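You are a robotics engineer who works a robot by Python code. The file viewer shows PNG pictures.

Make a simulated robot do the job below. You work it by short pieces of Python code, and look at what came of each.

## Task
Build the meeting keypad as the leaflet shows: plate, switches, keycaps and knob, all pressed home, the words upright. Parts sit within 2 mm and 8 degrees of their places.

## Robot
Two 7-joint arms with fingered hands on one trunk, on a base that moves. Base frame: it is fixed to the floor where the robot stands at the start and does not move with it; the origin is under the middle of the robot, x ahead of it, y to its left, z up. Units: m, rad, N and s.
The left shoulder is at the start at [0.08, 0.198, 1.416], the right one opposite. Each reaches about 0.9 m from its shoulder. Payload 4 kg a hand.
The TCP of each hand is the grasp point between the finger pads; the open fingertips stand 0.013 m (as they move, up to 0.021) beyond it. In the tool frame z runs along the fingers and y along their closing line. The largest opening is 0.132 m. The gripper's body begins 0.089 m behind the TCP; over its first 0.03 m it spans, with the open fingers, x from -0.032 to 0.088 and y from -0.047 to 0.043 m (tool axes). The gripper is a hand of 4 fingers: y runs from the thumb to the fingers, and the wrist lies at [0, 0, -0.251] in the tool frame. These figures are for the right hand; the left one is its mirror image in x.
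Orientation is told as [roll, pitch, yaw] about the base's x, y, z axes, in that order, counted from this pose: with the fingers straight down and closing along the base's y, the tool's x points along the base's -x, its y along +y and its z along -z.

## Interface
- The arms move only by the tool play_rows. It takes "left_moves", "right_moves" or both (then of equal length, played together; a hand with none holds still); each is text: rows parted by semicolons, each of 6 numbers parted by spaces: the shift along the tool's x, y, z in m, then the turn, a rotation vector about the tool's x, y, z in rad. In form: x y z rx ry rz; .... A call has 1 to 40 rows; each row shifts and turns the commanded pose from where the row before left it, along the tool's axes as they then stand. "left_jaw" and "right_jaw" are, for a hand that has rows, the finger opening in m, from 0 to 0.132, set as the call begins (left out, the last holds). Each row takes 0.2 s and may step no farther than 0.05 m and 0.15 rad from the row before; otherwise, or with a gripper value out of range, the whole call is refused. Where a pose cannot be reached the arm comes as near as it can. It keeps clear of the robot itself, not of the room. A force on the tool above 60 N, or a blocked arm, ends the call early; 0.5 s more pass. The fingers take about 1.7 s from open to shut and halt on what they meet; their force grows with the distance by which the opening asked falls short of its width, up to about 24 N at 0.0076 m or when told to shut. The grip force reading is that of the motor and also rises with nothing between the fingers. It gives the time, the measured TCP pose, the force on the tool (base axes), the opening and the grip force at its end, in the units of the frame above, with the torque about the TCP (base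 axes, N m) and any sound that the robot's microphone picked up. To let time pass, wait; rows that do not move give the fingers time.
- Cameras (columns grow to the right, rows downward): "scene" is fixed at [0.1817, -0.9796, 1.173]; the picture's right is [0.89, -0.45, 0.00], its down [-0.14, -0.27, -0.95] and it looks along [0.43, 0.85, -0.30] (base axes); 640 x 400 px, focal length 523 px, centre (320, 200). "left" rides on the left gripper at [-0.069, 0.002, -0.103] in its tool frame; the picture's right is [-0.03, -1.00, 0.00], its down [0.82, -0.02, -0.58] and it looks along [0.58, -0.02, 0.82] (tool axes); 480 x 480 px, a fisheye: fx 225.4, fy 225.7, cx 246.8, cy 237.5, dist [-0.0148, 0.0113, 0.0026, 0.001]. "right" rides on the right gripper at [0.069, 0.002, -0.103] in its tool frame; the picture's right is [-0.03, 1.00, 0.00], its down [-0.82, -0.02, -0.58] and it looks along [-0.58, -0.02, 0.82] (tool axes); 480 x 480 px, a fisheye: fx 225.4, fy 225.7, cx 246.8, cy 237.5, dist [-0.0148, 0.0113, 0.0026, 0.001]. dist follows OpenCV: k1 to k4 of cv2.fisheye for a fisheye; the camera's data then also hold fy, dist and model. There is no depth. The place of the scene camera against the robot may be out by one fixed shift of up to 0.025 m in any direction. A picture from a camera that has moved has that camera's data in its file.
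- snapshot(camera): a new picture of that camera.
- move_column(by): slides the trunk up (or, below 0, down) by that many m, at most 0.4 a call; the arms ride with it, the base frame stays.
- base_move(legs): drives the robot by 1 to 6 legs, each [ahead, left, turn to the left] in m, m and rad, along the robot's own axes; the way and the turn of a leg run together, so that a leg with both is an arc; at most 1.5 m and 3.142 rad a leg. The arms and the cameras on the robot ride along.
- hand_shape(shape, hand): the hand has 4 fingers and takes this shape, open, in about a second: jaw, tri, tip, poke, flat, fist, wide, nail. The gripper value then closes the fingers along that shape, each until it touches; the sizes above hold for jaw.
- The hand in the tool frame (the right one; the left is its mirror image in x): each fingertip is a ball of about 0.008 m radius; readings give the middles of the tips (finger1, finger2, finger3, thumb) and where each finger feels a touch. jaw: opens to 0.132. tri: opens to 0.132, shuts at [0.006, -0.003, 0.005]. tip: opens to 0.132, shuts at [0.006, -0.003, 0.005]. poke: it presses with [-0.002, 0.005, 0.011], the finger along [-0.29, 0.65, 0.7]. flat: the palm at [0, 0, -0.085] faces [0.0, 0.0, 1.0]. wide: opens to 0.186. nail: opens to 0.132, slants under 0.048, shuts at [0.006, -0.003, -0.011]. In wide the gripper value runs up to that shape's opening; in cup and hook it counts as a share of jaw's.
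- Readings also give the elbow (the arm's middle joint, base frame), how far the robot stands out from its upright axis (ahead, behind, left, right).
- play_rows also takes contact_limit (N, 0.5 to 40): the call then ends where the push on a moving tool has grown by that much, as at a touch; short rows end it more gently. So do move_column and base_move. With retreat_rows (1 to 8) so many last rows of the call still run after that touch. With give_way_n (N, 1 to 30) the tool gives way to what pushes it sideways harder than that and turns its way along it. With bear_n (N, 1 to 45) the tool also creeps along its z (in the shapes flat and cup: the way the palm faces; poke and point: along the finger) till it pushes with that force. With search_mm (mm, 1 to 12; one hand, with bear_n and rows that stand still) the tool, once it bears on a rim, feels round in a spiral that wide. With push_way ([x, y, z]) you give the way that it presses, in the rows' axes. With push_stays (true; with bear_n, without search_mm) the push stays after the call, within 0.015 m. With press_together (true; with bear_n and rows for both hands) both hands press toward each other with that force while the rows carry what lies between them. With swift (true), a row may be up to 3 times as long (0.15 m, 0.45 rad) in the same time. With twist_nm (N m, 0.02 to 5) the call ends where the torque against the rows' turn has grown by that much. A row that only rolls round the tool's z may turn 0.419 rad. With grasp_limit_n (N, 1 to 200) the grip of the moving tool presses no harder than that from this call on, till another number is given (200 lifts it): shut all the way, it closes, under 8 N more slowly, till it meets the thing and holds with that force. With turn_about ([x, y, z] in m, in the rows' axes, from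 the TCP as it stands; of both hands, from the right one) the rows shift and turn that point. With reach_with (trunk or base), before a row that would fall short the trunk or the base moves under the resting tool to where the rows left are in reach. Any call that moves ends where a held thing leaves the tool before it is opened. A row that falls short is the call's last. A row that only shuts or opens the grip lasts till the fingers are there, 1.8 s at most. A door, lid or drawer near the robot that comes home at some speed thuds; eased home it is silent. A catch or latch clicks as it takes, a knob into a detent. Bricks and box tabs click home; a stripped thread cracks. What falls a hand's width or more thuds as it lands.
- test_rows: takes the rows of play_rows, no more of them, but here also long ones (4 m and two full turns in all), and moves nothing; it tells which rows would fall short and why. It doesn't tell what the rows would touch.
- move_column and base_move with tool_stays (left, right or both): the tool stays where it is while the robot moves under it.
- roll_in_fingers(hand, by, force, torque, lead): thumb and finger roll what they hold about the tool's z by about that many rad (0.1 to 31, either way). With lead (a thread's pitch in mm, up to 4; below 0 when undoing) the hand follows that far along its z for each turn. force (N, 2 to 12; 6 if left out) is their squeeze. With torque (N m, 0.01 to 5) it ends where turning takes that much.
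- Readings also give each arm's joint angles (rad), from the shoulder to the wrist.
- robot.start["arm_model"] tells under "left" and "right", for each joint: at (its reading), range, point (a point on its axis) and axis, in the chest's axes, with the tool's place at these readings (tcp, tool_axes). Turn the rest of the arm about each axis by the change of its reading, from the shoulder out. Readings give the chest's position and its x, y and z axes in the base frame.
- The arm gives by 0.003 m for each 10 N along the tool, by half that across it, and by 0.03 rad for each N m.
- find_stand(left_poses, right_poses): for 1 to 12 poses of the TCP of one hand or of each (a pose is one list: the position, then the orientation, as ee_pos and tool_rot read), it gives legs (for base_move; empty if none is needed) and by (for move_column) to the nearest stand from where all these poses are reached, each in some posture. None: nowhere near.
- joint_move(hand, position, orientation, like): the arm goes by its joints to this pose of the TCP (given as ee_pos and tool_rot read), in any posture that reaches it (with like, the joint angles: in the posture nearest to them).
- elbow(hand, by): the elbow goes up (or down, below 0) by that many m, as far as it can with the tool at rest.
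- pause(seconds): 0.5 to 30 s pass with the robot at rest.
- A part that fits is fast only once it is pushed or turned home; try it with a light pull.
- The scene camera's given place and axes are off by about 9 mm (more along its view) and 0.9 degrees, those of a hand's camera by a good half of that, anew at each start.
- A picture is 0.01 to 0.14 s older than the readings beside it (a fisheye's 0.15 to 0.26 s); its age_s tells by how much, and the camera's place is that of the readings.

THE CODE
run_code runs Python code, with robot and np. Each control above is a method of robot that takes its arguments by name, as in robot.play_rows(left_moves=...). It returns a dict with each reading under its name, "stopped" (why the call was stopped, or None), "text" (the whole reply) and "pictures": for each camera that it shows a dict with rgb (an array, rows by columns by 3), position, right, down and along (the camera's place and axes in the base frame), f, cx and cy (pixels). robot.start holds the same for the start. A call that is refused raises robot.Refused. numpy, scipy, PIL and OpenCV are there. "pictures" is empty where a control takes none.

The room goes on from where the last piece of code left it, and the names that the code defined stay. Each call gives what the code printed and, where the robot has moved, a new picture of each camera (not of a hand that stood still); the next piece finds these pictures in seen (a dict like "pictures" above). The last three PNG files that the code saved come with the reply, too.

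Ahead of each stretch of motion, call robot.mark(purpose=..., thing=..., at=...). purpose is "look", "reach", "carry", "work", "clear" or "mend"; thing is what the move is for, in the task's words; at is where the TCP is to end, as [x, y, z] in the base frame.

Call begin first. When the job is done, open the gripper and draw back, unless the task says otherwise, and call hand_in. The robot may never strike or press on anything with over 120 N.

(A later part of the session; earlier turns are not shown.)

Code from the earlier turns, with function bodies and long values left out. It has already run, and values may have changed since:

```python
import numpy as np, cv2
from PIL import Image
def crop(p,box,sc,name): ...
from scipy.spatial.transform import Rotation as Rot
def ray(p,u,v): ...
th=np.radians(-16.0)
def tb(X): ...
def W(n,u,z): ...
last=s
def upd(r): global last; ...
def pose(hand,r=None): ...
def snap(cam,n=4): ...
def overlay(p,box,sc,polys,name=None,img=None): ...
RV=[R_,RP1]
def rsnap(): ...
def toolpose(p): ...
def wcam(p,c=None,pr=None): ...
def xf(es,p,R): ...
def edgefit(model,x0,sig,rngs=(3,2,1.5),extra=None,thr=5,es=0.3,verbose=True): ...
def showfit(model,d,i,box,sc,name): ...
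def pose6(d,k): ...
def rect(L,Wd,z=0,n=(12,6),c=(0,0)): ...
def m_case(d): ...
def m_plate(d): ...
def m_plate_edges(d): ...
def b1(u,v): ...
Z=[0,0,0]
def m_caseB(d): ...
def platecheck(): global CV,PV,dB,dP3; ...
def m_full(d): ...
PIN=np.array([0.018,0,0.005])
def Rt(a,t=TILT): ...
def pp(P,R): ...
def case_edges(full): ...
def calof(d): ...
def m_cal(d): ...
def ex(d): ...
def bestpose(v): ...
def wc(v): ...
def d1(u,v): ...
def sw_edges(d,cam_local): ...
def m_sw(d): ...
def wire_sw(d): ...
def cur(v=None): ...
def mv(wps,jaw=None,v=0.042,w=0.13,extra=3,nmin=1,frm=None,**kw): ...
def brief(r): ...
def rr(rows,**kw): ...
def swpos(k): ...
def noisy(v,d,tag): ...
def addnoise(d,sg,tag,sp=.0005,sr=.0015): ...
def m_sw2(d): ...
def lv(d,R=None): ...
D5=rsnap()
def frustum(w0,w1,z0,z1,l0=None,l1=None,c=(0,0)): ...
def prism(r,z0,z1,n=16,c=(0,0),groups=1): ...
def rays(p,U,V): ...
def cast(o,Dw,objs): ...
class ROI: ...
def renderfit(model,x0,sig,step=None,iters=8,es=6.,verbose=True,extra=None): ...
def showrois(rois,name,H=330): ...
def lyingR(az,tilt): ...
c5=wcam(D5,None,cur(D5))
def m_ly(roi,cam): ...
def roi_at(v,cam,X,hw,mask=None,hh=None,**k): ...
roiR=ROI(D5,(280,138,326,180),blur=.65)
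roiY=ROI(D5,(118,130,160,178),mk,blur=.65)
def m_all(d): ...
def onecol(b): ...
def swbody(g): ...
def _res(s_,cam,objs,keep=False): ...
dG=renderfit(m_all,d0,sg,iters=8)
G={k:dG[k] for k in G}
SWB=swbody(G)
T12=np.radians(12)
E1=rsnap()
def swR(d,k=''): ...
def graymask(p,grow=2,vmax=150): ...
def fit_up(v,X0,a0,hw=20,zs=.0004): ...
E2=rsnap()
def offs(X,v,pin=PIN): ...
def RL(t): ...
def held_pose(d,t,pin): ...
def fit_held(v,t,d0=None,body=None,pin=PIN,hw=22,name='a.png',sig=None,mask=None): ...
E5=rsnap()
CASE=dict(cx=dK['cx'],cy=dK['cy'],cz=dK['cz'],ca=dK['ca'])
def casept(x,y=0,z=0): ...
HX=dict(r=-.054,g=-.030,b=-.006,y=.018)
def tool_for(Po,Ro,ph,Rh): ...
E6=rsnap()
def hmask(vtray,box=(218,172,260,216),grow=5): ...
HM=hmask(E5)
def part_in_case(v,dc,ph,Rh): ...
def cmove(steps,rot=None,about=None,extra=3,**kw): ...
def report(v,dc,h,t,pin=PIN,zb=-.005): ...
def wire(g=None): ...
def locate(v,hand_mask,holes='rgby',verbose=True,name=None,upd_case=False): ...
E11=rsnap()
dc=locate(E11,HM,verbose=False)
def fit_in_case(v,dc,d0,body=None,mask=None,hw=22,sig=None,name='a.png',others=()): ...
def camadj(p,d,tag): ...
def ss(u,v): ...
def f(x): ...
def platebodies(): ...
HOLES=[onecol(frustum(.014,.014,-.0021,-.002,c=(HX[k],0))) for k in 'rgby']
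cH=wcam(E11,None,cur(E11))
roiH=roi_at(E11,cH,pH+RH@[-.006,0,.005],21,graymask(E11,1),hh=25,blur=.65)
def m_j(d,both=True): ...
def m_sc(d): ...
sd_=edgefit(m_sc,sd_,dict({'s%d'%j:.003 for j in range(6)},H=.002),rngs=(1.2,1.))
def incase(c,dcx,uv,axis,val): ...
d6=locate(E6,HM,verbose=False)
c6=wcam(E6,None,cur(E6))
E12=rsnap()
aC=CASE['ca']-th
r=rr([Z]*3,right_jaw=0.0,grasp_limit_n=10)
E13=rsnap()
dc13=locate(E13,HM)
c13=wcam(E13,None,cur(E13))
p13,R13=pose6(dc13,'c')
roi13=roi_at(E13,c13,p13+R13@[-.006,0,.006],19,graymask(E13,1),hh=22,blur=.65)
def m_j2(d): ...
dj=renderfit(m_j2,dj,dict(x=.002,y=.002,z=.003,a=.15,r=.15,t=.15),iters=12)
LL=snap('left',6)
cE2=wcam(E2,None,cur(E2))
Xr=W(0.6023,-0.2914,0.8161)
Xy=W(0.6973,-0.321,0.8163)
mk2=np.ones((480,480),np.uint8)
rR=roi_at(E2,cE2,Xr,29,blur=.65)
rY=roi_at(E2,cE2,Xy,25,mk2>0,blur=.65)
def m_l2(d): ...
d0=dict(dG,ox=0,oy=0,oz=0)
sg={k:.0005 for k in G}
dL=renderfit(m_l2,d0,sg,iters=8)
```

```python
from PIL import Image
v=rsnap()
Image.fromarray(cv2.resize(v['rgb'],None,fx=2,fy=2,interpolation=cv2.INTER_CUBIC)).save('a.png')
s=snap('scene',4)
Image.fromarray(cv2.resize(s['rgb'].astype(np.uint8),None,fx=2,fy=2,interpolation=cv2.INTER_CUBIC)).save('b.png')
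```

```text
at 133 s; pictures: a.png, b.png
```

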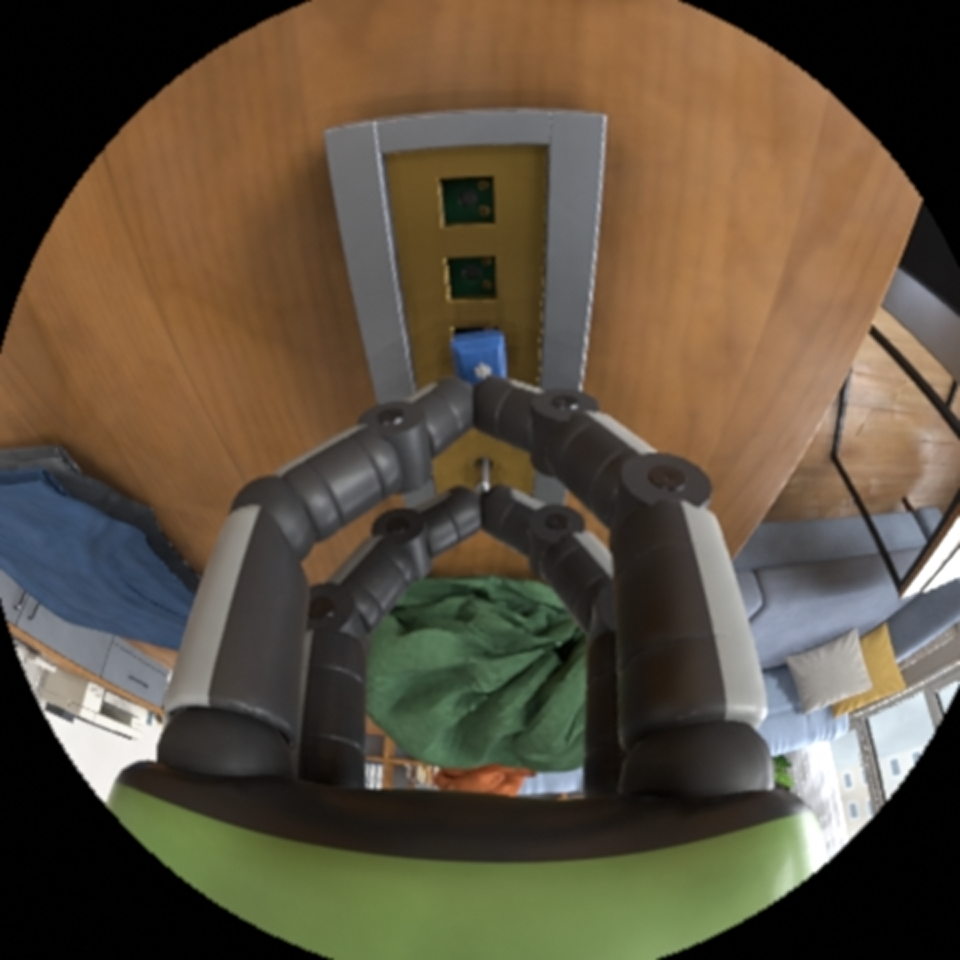

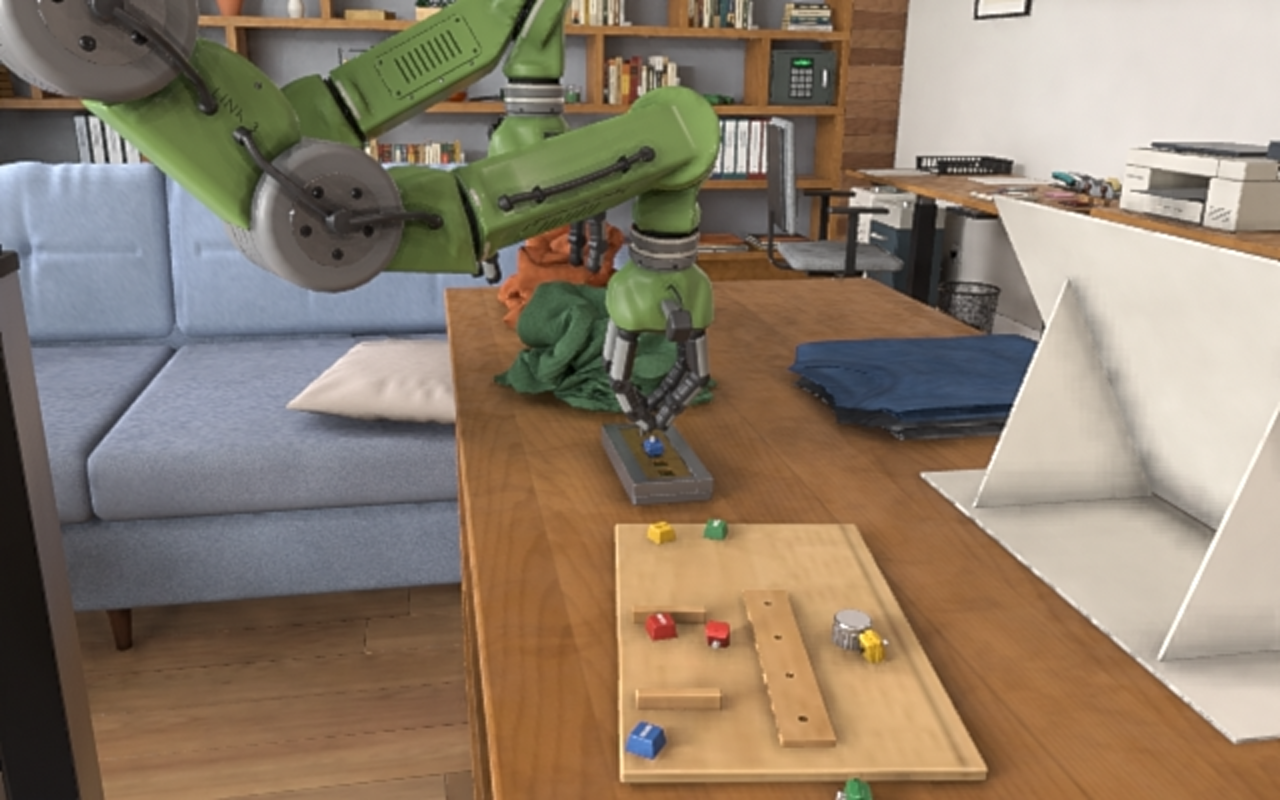

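```python
v16=snap('right',16); v16['tcp'],v16['R']=pose('right')
im=v16['rgb'][75:205,200:280].astype(float)
im=(np.clip(im/200,0,1)**0.6*255).astype(np.uint8)
Image.fromarray(im).resize((80*9,130*9),Image.LANCZOS).save('a.png')
s=snap('scene',16)
im=s['rgb'][200:260,295:365].astype(float); im=(np.clip(im/220,0,1)**0.7*255).astype(np.uint8)
Image.fromarray(im).resize((70*14,60*14),Image.LANCZOS).save('b.png')
print(SWB)
```

```text
[(array([[ 0.    ,  0.    ,  1.    ],
       [ 0.    ,  0.    , -1.    ],
       [ 1.    ,  0.    , -0.3913],
       [-1.    ,  0.    , -0.3913],
       [ 0.    ,  1.    , -0.3913],
       [ 0.    , -1.    , -0.3913]]), array([-0.0039,  0.0057,  0.0085,  0.0085,  0.0085,  0.0085]), None), (array([[ 0.,  0.,  1.],
       [ 0.,  0., -1.],
       [ 1.,  0.,  0.],
       [-1.,  0.,  0.],
       [ 0.,  1.,  0.],
       [ 0., -1.,  0.]]), array([0.    , 0.0039, 0.007 , 0.007 , 0.007 , 0.007 ]), None), (array([[ 0.,  0.,  1.],
       [ 0.,  0., -1.],
       [ 1.,  0.,  0.],
       [-1.,  0.,  0.],
       [ 0.,  1.,  0.],
       [ 0., -1.,  0.]]), array([0.0024, 0.    , 0.0077, 0.0077, 0.0077, 0.0077]), None), (array([[ 0.    ,  0.    ,  1.    ],
       [ 0.    ,  0.    , -1.    ],
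       [ 1.    ,  0.    ,  0.6515],
       [-1.    ,  0.    ,  0.6515],
       [ 0.    ,  1.    ,  0.6515],
       [ 0.    , -1.    ,  0.6515]]), array([ 0.0057, -0.0024,  0.0093,  0.0093,  0.0093,  0.0093]), None), (array([[ 0.,  0.,  1.],
       [ 0.,  0., -1.],
       [ 1.,  0.,  0.],
       [-1.,  0.,  0.],
       [ 0.,  1.,  0.],
       [ 0., -1.,  0.]]), array([ 0.0097, -0.0057,  0.0006,  0.0006,  0.002 ,  0.002 ]), array([0, 0, 0, 0, 0, 0])), (array([[ 0.,  0.,  1.],
       [ 0.,  0., -1.],
       [ 1.,  0.,  0.],
       [-1.,  0.,  0.],
       [ 0.,  1.,  0.],
       [ 0., -1.,  0.]]), array([ 0.0097, -0.0057,  0.002 ,  0.002 ,  0.0006,  0.0006]), array([0, 0, 0, 0, 0, 0])), (array([[ 0.    ,  0.    ,  1.    ],
       [ 0.    ,  0.    , -1.    ],
       [ 1.    ,  0.    ,  0.    ],
       [ 0.7071,  0.7071,  0.    ],
       [ 0.    ,  1.    ,  0.    ],
       [-0.7071,  0.7071,  0.    ],
       [-1.    ,  0.    ,  0.    ],
       [-0.7071, -0.7071,  0.    ],
       [-0.    , -1.    ,  0.    ],
       [ 0.7071, -0.7071,  0.    ]]), array([-0.0057,  0.0084,  0.0016,  0.0016,  0.0016,  0.0016,  0.0016,
        0.0016,  0.0016,  0.0016]), array([0, 0, 0, 0, 0, 0, 0, 0, 0, 0]))]
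at 133 s; pictures: a.png, b.png
```

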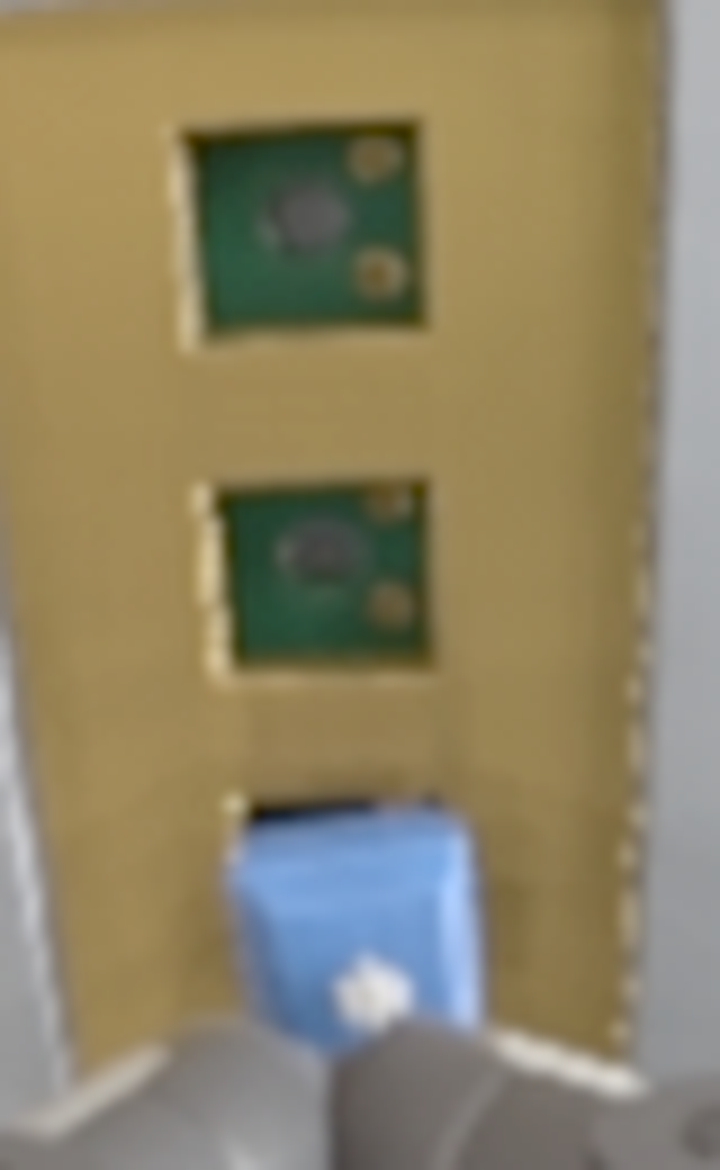

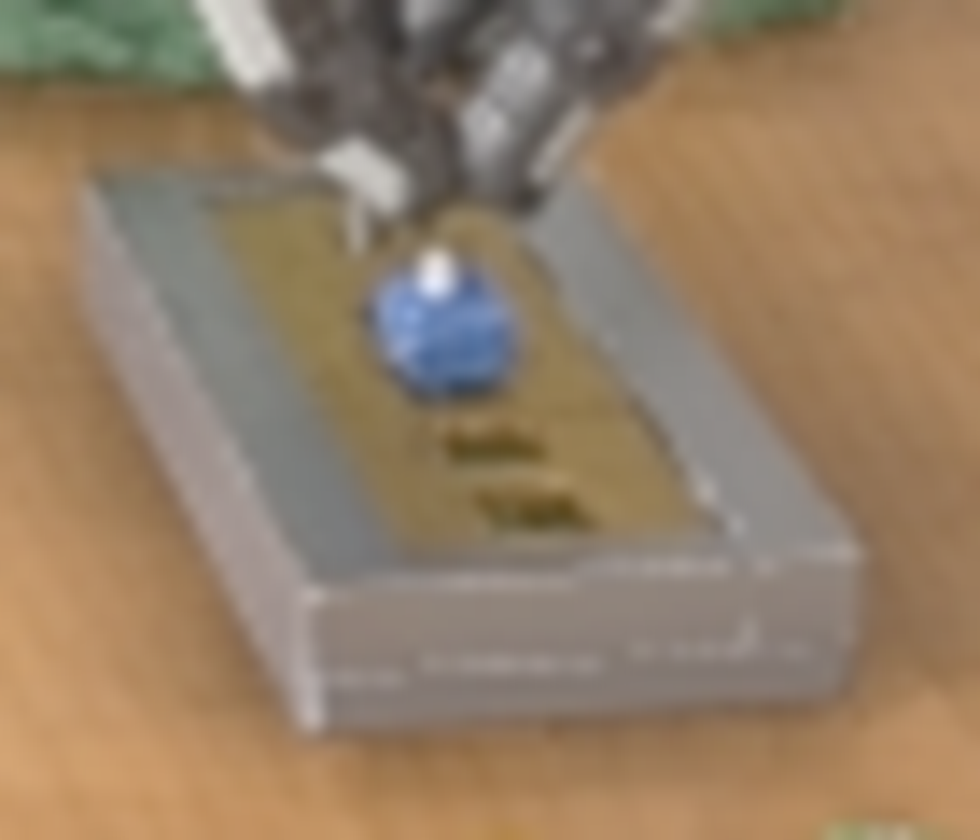

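```python
print(sd_); print(CASE)
cS2=camadj(s,sd_,'s')
def sq(w,z,c=(0,0)): return np.array([[c[0]+a*w/2,c[1]+b*w/2,z] for a,b in [(-1,-1),(1,-1),(1,1),(-1,1),(-1,-1)]])
def wire(X,R):
    L=[sq(.0123,-.0057),sq(.0152,0),sq(.0152,.0024),sq(.0113,.0057),np.array([[0,0,.0057],[0,0,.0097]]),np.array([[0,0,-.0057],[0,0,-.0084]])]
    return [l@R.T+X for l in L]
pc,Rc=pose6(CASE,'c')
base=[(sq(.014,-.002,(HX[k],0))@Rc.T+pc,(0,255,0)) for k in 'rgby']+[(np.array([[a*.08,b*.036,0] for a,b in [(-1,-1),(1,-1),(1,1),(-1,1),(-1,-1)]])@Rc.T+pc,(0,255,0))]
def hyp(x,y,z,r): return [(w_@Rc.T+pc,(255,0,255)) for w_ in wire(np.array([x,y,z]),Rot.from_rotvec([r,0,0]).as_matrix())]
A=overlay(cS2,(305,205,350,245),14,base+hyp(dj['x'],dj['y'],dj['z'],dj['r']))
B=overlay(cS2,(305,205,350,245),14,base+hyp(-.006,.001,.0025,dj['r']))
Image.fromarray(np.hstack([A,B])).save('a.png')
dc=locate(v16,HM,holes='rg'); pc2,Rc2=pose6(dc,'c'); cH=wcam(v16,None,cur(v16))
def hyp2(x,y,z,r): return [(w_@Rc2.T+pc2,(255,0,255)) for w_ in wire(np.array([x,y,z]),Rot.from_rotvec([r,0,0]).as_matrix())]
base2=[(sq(.014,-.002,(HX[k],0))@Rc2.T+pc2,(0,255,0)) for k in 'rgby']
A=overlay(cH,(215,150,265,205),13,base2+hyp2(dj['x'],dj['y'],dj['z'],dj['r']))
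B=overlay(cH,(215,150,265,205),13,base2+hyp2(-.006,.001,.0025,dj['r']))
Image.fromarray(np.hstack([A,B])).save('b.png')
```

```text
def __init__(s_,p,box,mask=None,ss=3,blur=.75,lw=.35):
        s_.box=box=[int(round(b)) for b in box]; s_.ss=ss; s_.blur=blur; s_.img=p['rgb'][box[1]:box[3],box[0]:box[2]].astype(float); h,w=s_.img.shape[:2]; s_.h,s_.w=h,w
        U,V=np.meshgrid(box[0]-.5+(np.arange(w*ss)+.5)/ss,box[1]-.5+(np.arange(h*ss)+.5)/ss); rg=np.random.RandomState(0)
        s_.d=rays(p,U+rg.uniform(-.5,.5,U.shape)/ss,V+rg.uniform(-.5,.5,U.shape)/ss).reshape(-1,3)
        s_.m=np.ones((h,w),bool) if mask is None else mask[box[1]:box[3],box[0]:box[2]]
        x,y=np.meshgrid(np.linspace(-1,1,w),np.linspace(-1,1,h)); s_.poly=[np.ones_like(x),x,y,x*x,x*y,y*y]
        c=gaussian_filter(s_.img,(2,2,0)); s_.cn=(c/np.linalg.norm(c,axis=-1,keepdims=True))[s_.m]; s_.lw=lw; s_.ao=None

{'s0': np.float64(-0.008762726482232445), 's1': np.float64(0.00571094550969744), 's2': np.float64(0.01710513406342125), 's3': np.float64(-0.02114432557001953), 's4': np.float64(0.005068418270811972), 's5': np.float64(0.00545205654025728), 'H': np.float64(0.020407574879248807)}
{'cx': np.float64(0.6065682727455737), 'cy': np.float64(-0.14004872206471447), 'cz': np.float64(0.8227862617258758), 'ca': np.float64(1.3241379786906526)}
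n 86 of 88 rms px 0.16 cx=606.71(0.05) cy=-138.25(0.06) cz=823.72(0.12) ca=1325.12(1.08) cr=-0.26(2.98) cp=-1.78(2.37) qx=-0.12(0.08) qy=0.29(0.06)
at 133 s; pictures: a.png, b.png
```

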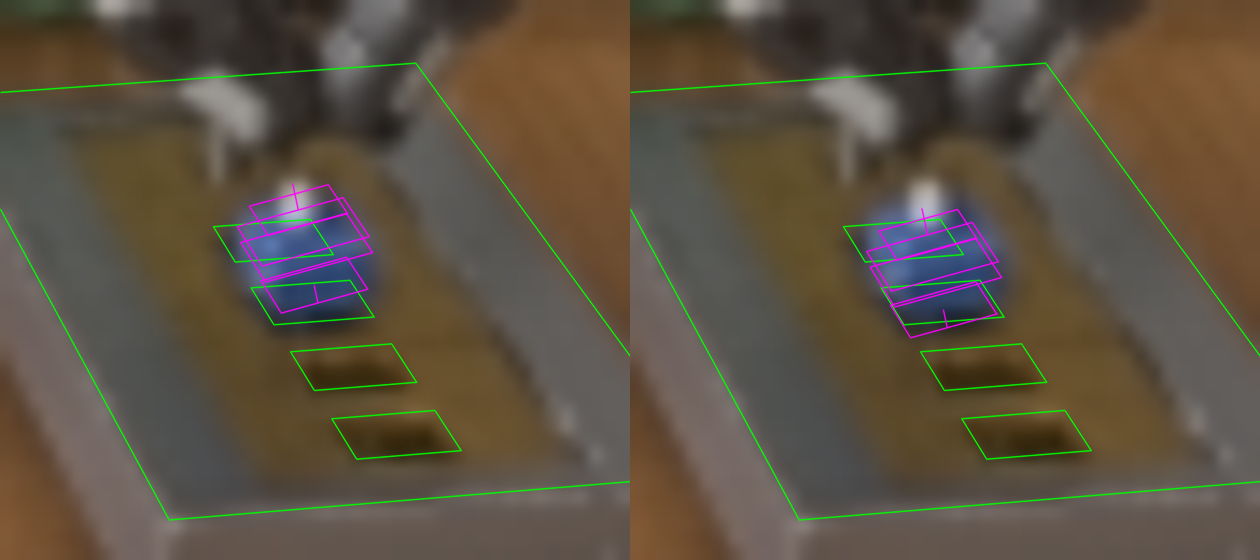

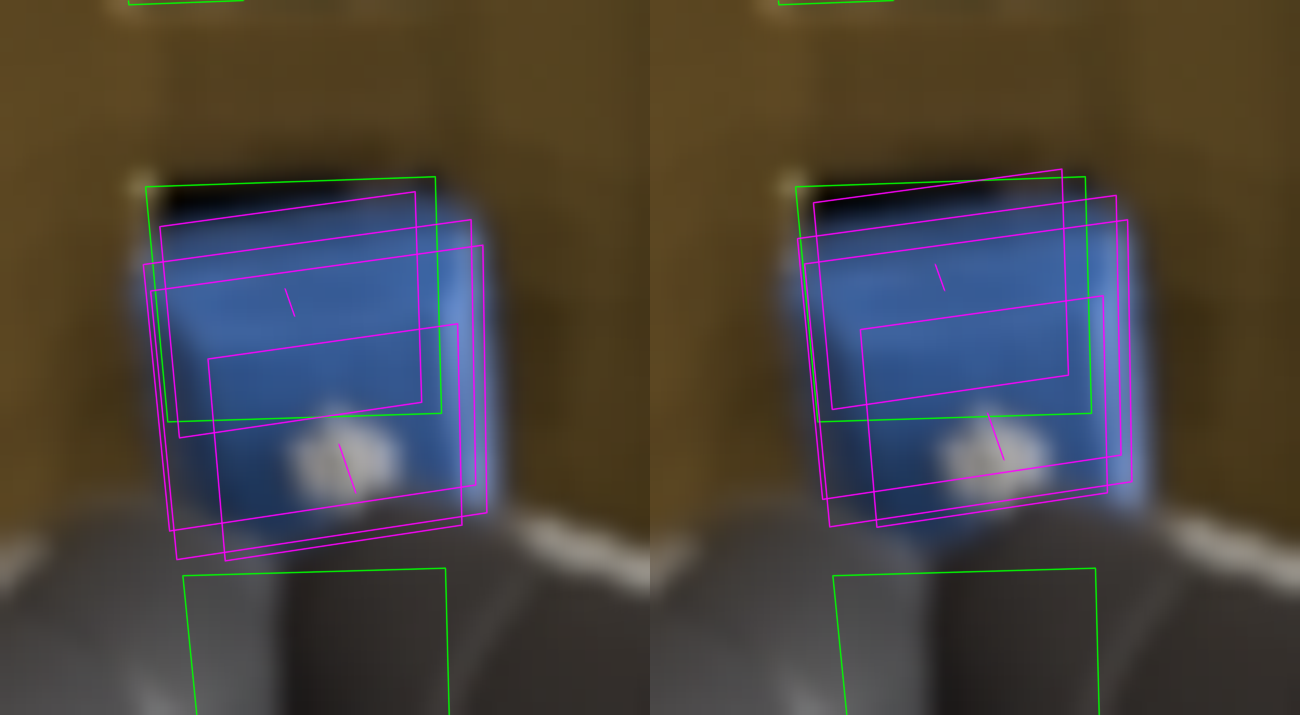

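```python
for i,p in enumerate(RV):
    t=p.get('tips'); 
    tt=None if t is None else ((np.array(t).reshape(-1,3)-p['tcp'])@p['R'])
    print(i,np.round(tb(p['tcp']),4),None if tt is None else np.round(tt[[0,3]].ravel()*1e3,1))
print(last['text'])
```

```text
Traceback (most recent call last):
  File "code84", line 4, in <module>
    print(i,np.round(tb(p['tcp']),4),None if tt is None else np.round(tt[[0,3]].ravel()*1e3,1))
                        ~^^^^^^^
KeyError: 'tcp'
at 133 s; pictures: none, as the robot has not moved
```

```python
for i,p in enumerate(RV):
    P,R=toolpose(p); t=p.get('tips'); 
    tt=None if t is None else np.array(t).reshape(-1,3)
    if tt is not None and np.abs(tt).max()>.3: tt=(tt-P)@R
    print(i,np.round(tb(P),4),None if tt is None else np.round(tt[[0,3]].ravel()*1e3,1))
print(last['text'])
```

```text
0 [ 0.3931 -0.2379  0.9796] None
1 [ 0.4466 -0.351   0.9183] None
2 [ 0.6573 -0.192   0.8672] [ 17.9  32.6 -10.5  17.4 -31.9  -9.9]
3 [ 0.6614 -0.1944  0.8161] [ 17.9  32.6 -10.5  17.4 -31.9  -9.9]
4 [ 0.6623 -0.1912  0.8063] [ 17.9  32.6 -10.5  18.3 -32.2 -10.4]
5 [ 0.6623 -0.1912  0.8063] [ 17.9  32.6 -10.5  18.3 -32.2 -10.4]
6 [ 0.6587 -0.1898  0.8057] [ 18.7  32.5 -10.7  18.5 -33.7 -10.2]
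7 [ 0.6588 -0.1901  0.8058] [ 18.6  25.  -11.6  17.8 -26.  -11.2]
8 [ 0.6572 -0.1887  0.8415] [ 18.6  25.  -11.6  17.8 -26.  -11.2]
9 [0.6187 0.0364 0.8608] [ 18.6  25.  -11.6  17.8 -26.  -11.2]
10 [0.6216 0.0385 0.8428] [ 18.6  25.  -11.6  17.8 -26.  -11.2]
11 [0.6224 0.0363 0.8278] [ 18.6  25.  -11.6  17.8 -26.  -11.2]
12 [0.6207 0.0365 0.8221] [ 18.6  25.  -11.6  17.8 -26.  -11.2]
13 [0.6212 0.0364 0.8209] [ 18.6  25.  -11.6  17.8 -26.  -11.2]
14 [0.6214 0.036  0.8209] [ 18.5  30.6 -10.6  17.6 -30.4 -11.1]
15 [0.6227 0.0364 0.8199] [ 18.2  16.2 -10.9  17.7 -17.3  -9.8]
16 [0.6201 0.0369 0.8174] [ 17.9   9.3 -11.1  17.3  -9.8 -10.6]
17 [0.6191 0.0352 0.862 ] [ 17.8  72.2   5.3  19.3 -70.8   7.2]
18 [ 0.6425 -0.284   0.8658] [ 17.7  22.8   4.6  19.3 -23.2   5.4]
19 [ 0.6426 -0.2776  0.8336] [ 18.1  20.6   5.3  18.2 -19.9   4.7]
20 [ 0.6412 -0.2751  0.8333] [ 18.   16.3   4.8  17.6 -14.4   5.3]
21 [ 0.645  -0.2778  0.8556] [18.4  5.9  3.2 18.2 -7.9  4.1]
22 [ 0.645  -0.2779  0.8556] [17.6 10.3  5.  18.3 -9.9  6.1]
23 [ 0.6517 -0.2335  0.8481] [ 18.5  19.4   4.2  17.3 -18.4   5.7]
24 [ 0.6509 -0.2331  0.8343] [ 18.5  19.4   4.2  17.3 -18.4   5.7]
25 [ 0.652  -0.2321  0.8325] [ 18.   13.5   5.2  18.8 -12.    5.9]
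26 [ 0.652 -0.233  0.84 ] [ 18.   13.5   5.2  18.8 -12.    5.9]
27 [ 0.6521 -0.2329  0.8399] [ 18.   13.5   5.2  18.8 -12.    5.9]
28 [0.6224 0.0398 0.8516] [ 18.   13.5   5.2  18.8 -12.    5.9]
29 [0.6248 0.0447 0.8461] [ 17.8  15.2   6.1  17.9 -11.    6. ]
30 [0.6233 0.0451 0.8436] [ 17.8  15.2   6.1  18.  -12.3   6.3]
31 [0.6242 0.0464 0.8444] [ 17.8  15.2   6.1  18.  -11.    5.1]
32 [0.6238 0.0468 0.8447] [ 17.8  15.2   6.1  18.  -11.    5.1]
33 [0.6241 0.0457 0.8459] [ 18.   17.6   5.5  19.4 -19.5   5. ]
34 [0.6237 0.0458 0.8453] [ 18.   17.6   5.5  17.9 -19.2   5.6]
35 [0.621  0.0434 0.863 ] [18.5  5.4  5.1 19.  -6.   4.8]
36 [0.621  0.0434 0.863 ] [18.5  5.4  5.1 19.  -6.   4.8]
time: 133.3
left_ee_pos: [0.5674, 0.0571, 0.9703]
left_tool_rot: [-0.001, -0.003, 1.692]
left_force: [-0.8, -0.3, -1.2]
left_mean force: [0.16, -0.12, -0.21]
left_wrist_torque: [0.0, 0.02, 0.01]
left_width: 0.0992
left_finger_force: 0.1
left_shape: jaw
left_fingertips: [[-0.0182, 0.0579, 0.0064], [0.0184, 0.0576, 0.006], [0.0183, -0.0576, 0.0052], [-0.0184, -0.0575, 0.0049]]
left_joint angles: [0.075, -0.607, 1.246, 1.428, 1.826, 2.88, -1.004]
left_elbow: [0.2801, 0.1102, 1.1071]
right_ee_pos: [0.607, -0.13, 0.862]
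right_tool_rot: [-0.002, -0.212, 1.325]
right_force: [-0.2, 0.8, -0.3]
right_mean force: [0.06, -0.31, 0.02]
right_wrist_torque: [-0.01, 0.02, 0.01]
right_width: 0.0001
right_finger_force: 9.9
right_shape: tip
right_fingertips: [[0.0185, 0.0054, 0.0051], [-0.0173, 0.0047, 0.0055], [-0.0175, -0.0047, 0.005], [0.019, -0.006, 0.0048]]
right_joint angles: [-0.45, 0.164, 0.403, 1.239, 2.609, 2.117, -0.262]
right_elbow: [0.2934, -0.2365, 1.0716]
right joints allow a turn about the tool's z of: [3.142, -2.793]
trunk travel left (down, up): [-0.77, 0.07]
robot x, y, heading: [0.1194, -0.0525, -0.265]
stands out: [0.541, 0.275, 0.313, 0.288]
chest position: [0.1246, -0.0514, 1.3607]
chest axes: [[0.965, -0.2624, -0.0018], [0.2624, 0.965, -0.0006], [0.0019, 0.0001, 1.0]]
stops so far: 1
at 133 s; pictures: none, as the robot has not moved
```

```python
def tile(ps,box,sc,name,cols=3,gam=.7):
    ims=[]
    for p in ps:
        im=(p['rgb'] if isinstance(p,dict) else p)[box[1]:box[3],box[0]:box[2]].astype(float); im=(np.clip(im/235,0,1)**gam*255).astype(np.uint8)
        ims.append(np.array(Image.fromarray(im).resize((im.shape[1]*sc,im.shape[0]*sc),Image.BICUBIC)))
    while len(ims)%cols: ims.append(ims[0]*0)
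    Image.fromarray(np.vstack([np.hstack(ims[i:i+cols]) for i in range(0,len(ims),cols)])).save(name)
tile([RV[i] for i in (14,15,16,17)],(160,140,330,290),4,'a.png',2)
tile([RV[i] for i in (28,29,30,31,32,33)],(200,150,290,230),5,'b.png',3)
```

```text
at 133 s; pictures: a.png, b.png
```

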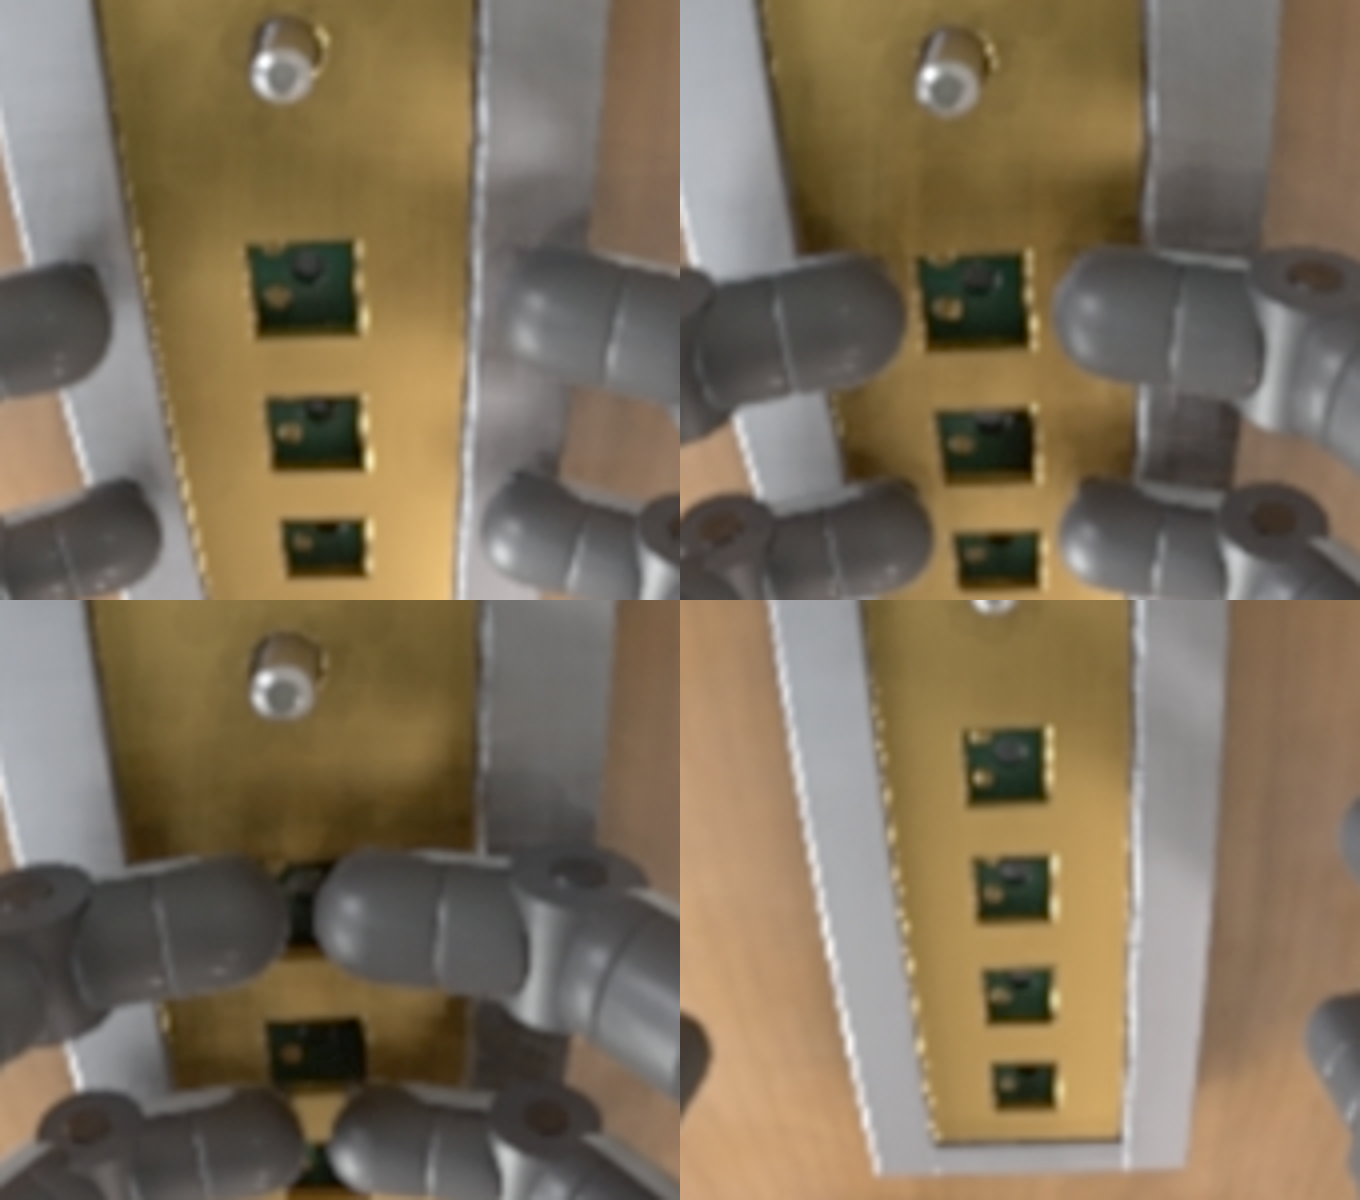

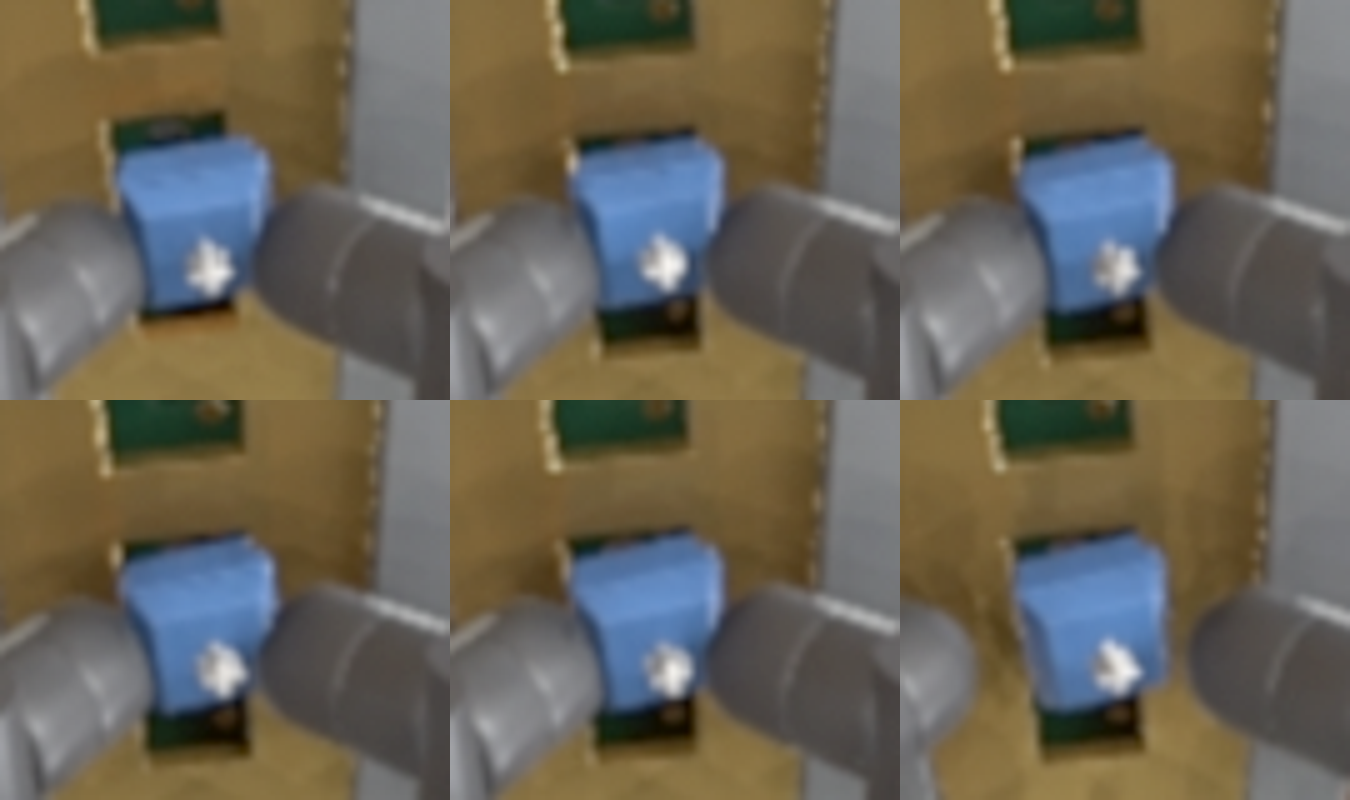

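```python
def cpt(dc,x,y,z):
    p,R=pose6(dc,'c'); return p+R@np.array([x,y,z])
def pin_case(dc,pin=None,v=None):
    P,R=cur(v); p,Rc=pose6(dc,'c'); return Rc.T@(P+R@(PIN if pin is None else pin)-p)*1e3
print(pin_case(dc), np.degrees(aC+th), np.degrees(dc['ca']))
R0=Rt(aC,0)
tgt=pp(cpt(dc,-.0068,.003,.0265),R0)
robot.mark(purpose='work',thing='blue switch',at=list(map(float,tgt[0])))
r=mv([tgt],w=.08)
F1=rsnap(); dc=locate(F1,hmask(F1) if False else graymask(F1),holes='rg'); print(pin_case(dc))
tile([F1],(180,110,300,230),7,'a.png',1)
```

```text
[-7.936   0.8245 30.1142] 75.86751767195813 75.92364697667516
t 136.2 pinch [0.6193 0.029  0.8478] rot [0.126, 0.048, 0.678] F [0.5, -0.2, 0.2] mean [-0.43, 0.26, 0.27] w 0.0001 g 10.4 q7 0.337
n 17 of 63 rms px 0.40 cx=610.46(0.10) cy=-139.90(0.12) cz=825.03(0.37) ca=1327.16(3.49) cr=-0.22(3.00) cp=0.98(2.94) qx=-0.02(0.22) qy=0.51(0.23)
[-4.579   6.1836 22.8114]
at 136 s; pictures: scene, right, a.png
```

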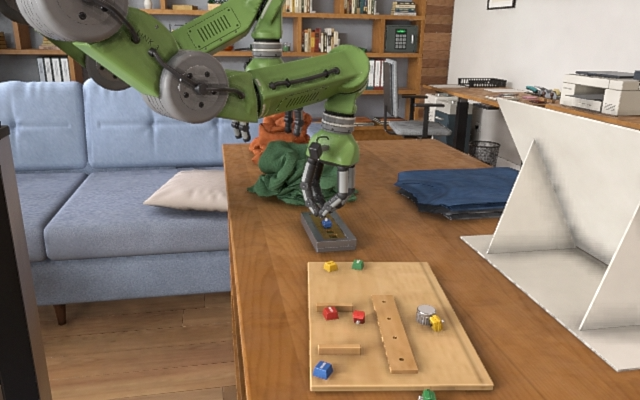

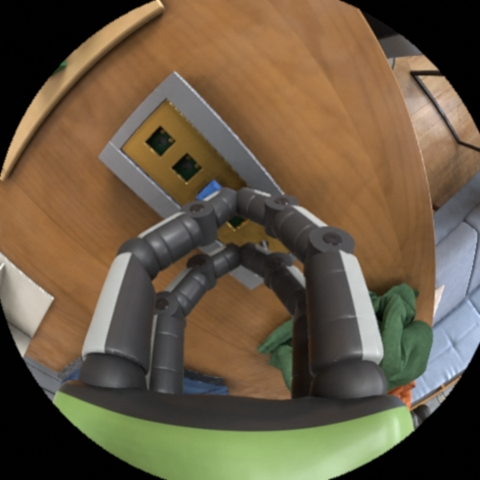

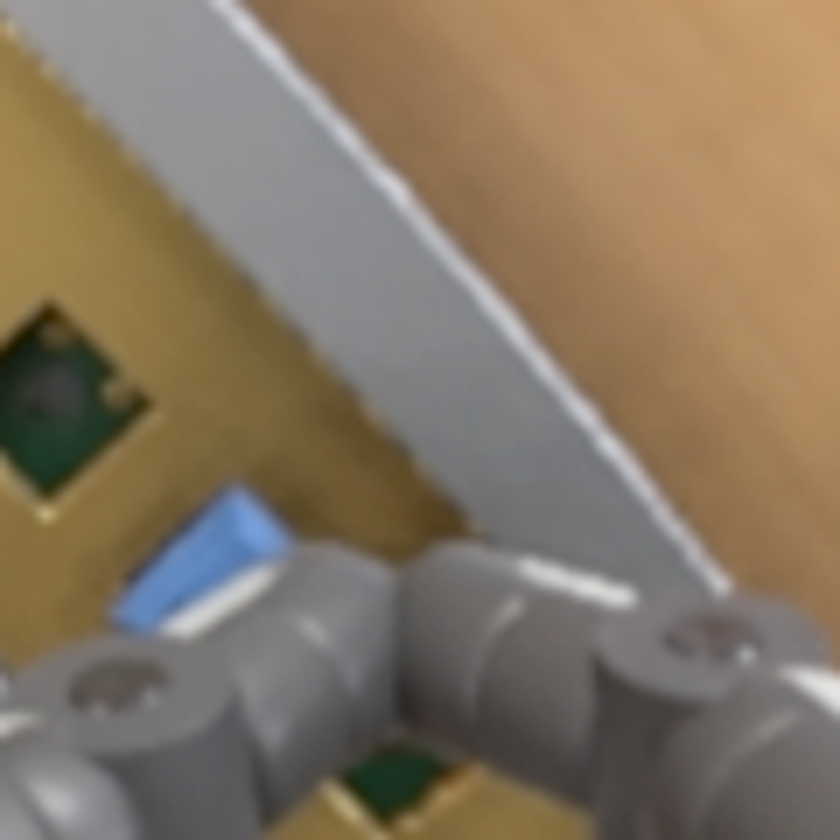

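```python
import types
used=set()
for k,f in list(globals().items()):
    if isinstance(f,types.FunctionType):
        def names(c):
            s=set(c.co_names)
            for q in c.co_consts:
                if isinstance(q,types.CodeType): s|=names(q)
            return s
        used|={n for n in names(f.__code__) if n in globals() and not callable(globals()[n]) and not isinstance(globals()[n],types.ModuleType)}
print(sorted(used))
```

```text
['A1', 'A2', 'AM', 'B', 'BV', 'C2', 'C3', 'CAM', 'CASE', 'CV', 'D1', 'D2', 'HOLES', 'HX', 'L_', 'MP', 'MR', 'PIN', 'PV', 'R0', 'R13', 'RH', 'RV', 'R_', 'Rc', 'Rc2', 'Rgrip', 'S', 'SS', 'SWB', 'c13', 'c5', 'cE2', 'cH', 'cS', 'cal', 'czg', 'd', 'dB', 'dP3', 'dS', 'h', 'last', 'm', 'nn', 'p13', 'pH', 'pc', 'pc2', 'rR', 'rY', 'robot', 'roi13', 'roiH', 'roiR', 'roiS', 'roiY', 'rois', 'th', 'tp', 'ups', 'uu', 'x']
at 136 s; pictures: none, as the robot has not moved
```

```python
R0=np.diag([-1.,1,-1]); _R00=R0.copy()
def rpy2R(r): return Rot.from_euler('xyz',r).as_matrix()@_R00
F1=rsnap()
gm=graymask(F1,3,vmax=110); gm[:185]=True
dc=locate(F1,gm,holes='rg',name='a.png'); print(pin_case(dc)); P,R=cur(); print(tb(P+R@PIN))
pc2,Rc2=pose6(dc,'c'); cH=wcam(F1,None,cur(F1))
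A=overlay(cH,(185,160,245,220),12,[(sq(.014,-.002,(HX[k],0))@Rc2.T+pc2,(0,255,0)) for k in 'rgby']+hyp2(dj['x'],dj['y'],dj['z'],dj['r']))
s=snap('scene',8); cS2=camadj(s,sd_,'s'); pc,Rc=pose6(CASE,'c')
B_=overlay(cS2,(297,190,357,250),12,base+hyp(dj['x'],dj['y'],dj['z'],dj['r']))
Image.fromarray(np.hstack([A,B_])).save('b.png')
```

```text
n 76 of 76 rms px 0.16 cx=607.85(0.05) cy=-138.55(0.07) cz=823.20(0.23) ca=1325.24(1.22) cr=-0.22(2.97) cp=-0.34(2.87) qx=-0.02(0.10) qy=0.09(0.07)
[-1.6125 14.3266 26.2201]
[0.6082 0.0323 0.8494]
at 136 s; pictures: a.png, b.png
```

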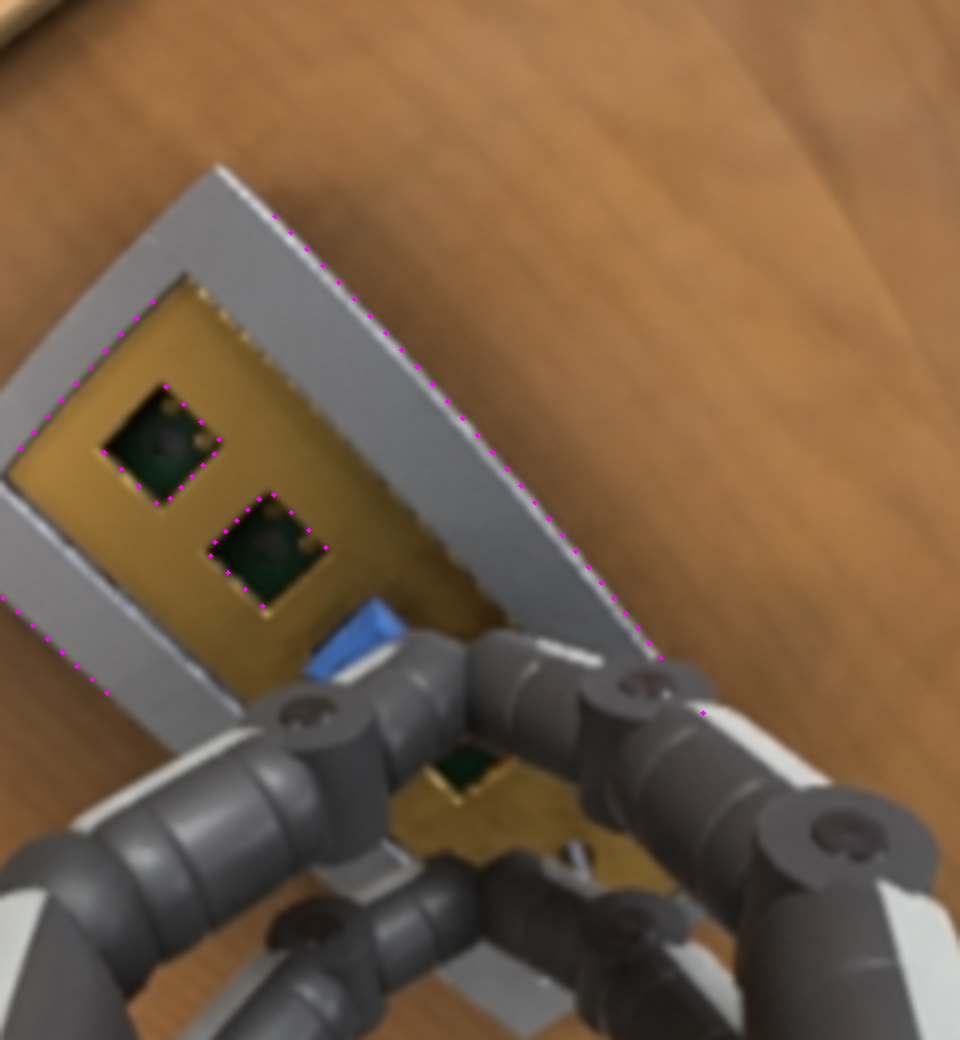

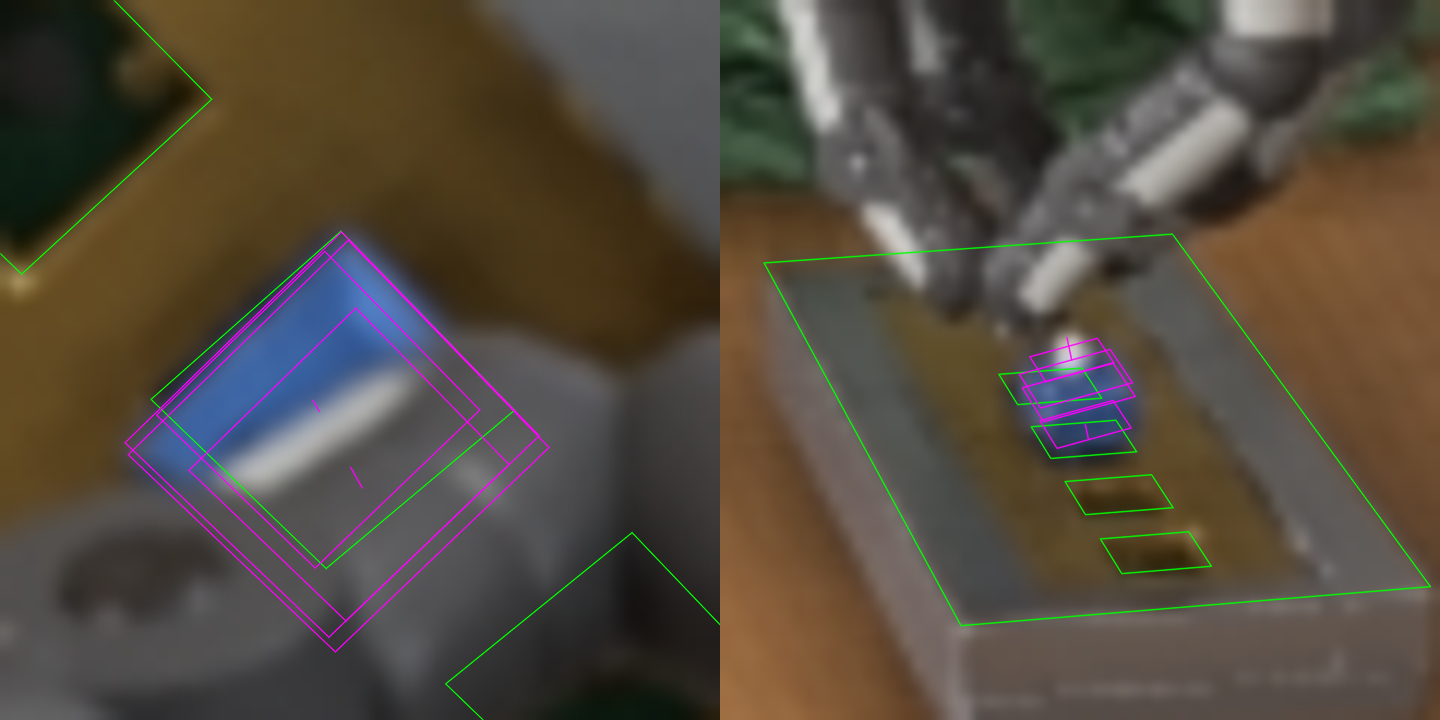

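```python
RC0=Rt(aC,0)
tgt=pp(cpt(dc,-.0068,.003,.0275),RC0)
P,R=cur(); mid=pp(cpt(dc,-.004,.009,.031),Rot.from_matrix([R,RC0]).mean().as_matrix())
robot.mark(purpose='mend',thing='blue switch',at=list(map(float,tgt[0])))
r=mv([mid,tgt],w=.13)
F2=rsnap(); gm=graymask(F2,3,vmax=110); gm[:185]=True
dc=locate(F2,gm,holes='rg'); print(pin_case(dc))
tile([F2],(180,110,300,230),7,'a.png',1)
```

```text
t 138.3 pinch [0.6206 0.028  0.8511] rot [0.001, 0.001, 1.322] F [-0.3, -0.3, 0.7] mean [-0.01, -0.01, 0.31] w 0.0001 g 9.6 q7 -0.232
n 76 of 76 rms px 0.14 cx=607.68(0.07) cy=-138.43(0.06) cz=823.40(0.15) ca=1322.10(1.44) cr=-0.22(2.99) cp=-1.23(2.68) qx=0.04(0.09) qy=0.30(0.07)
[-6.3928  1.9323 27.6794]
at 138 s; pictures: scene, right, a.png
```

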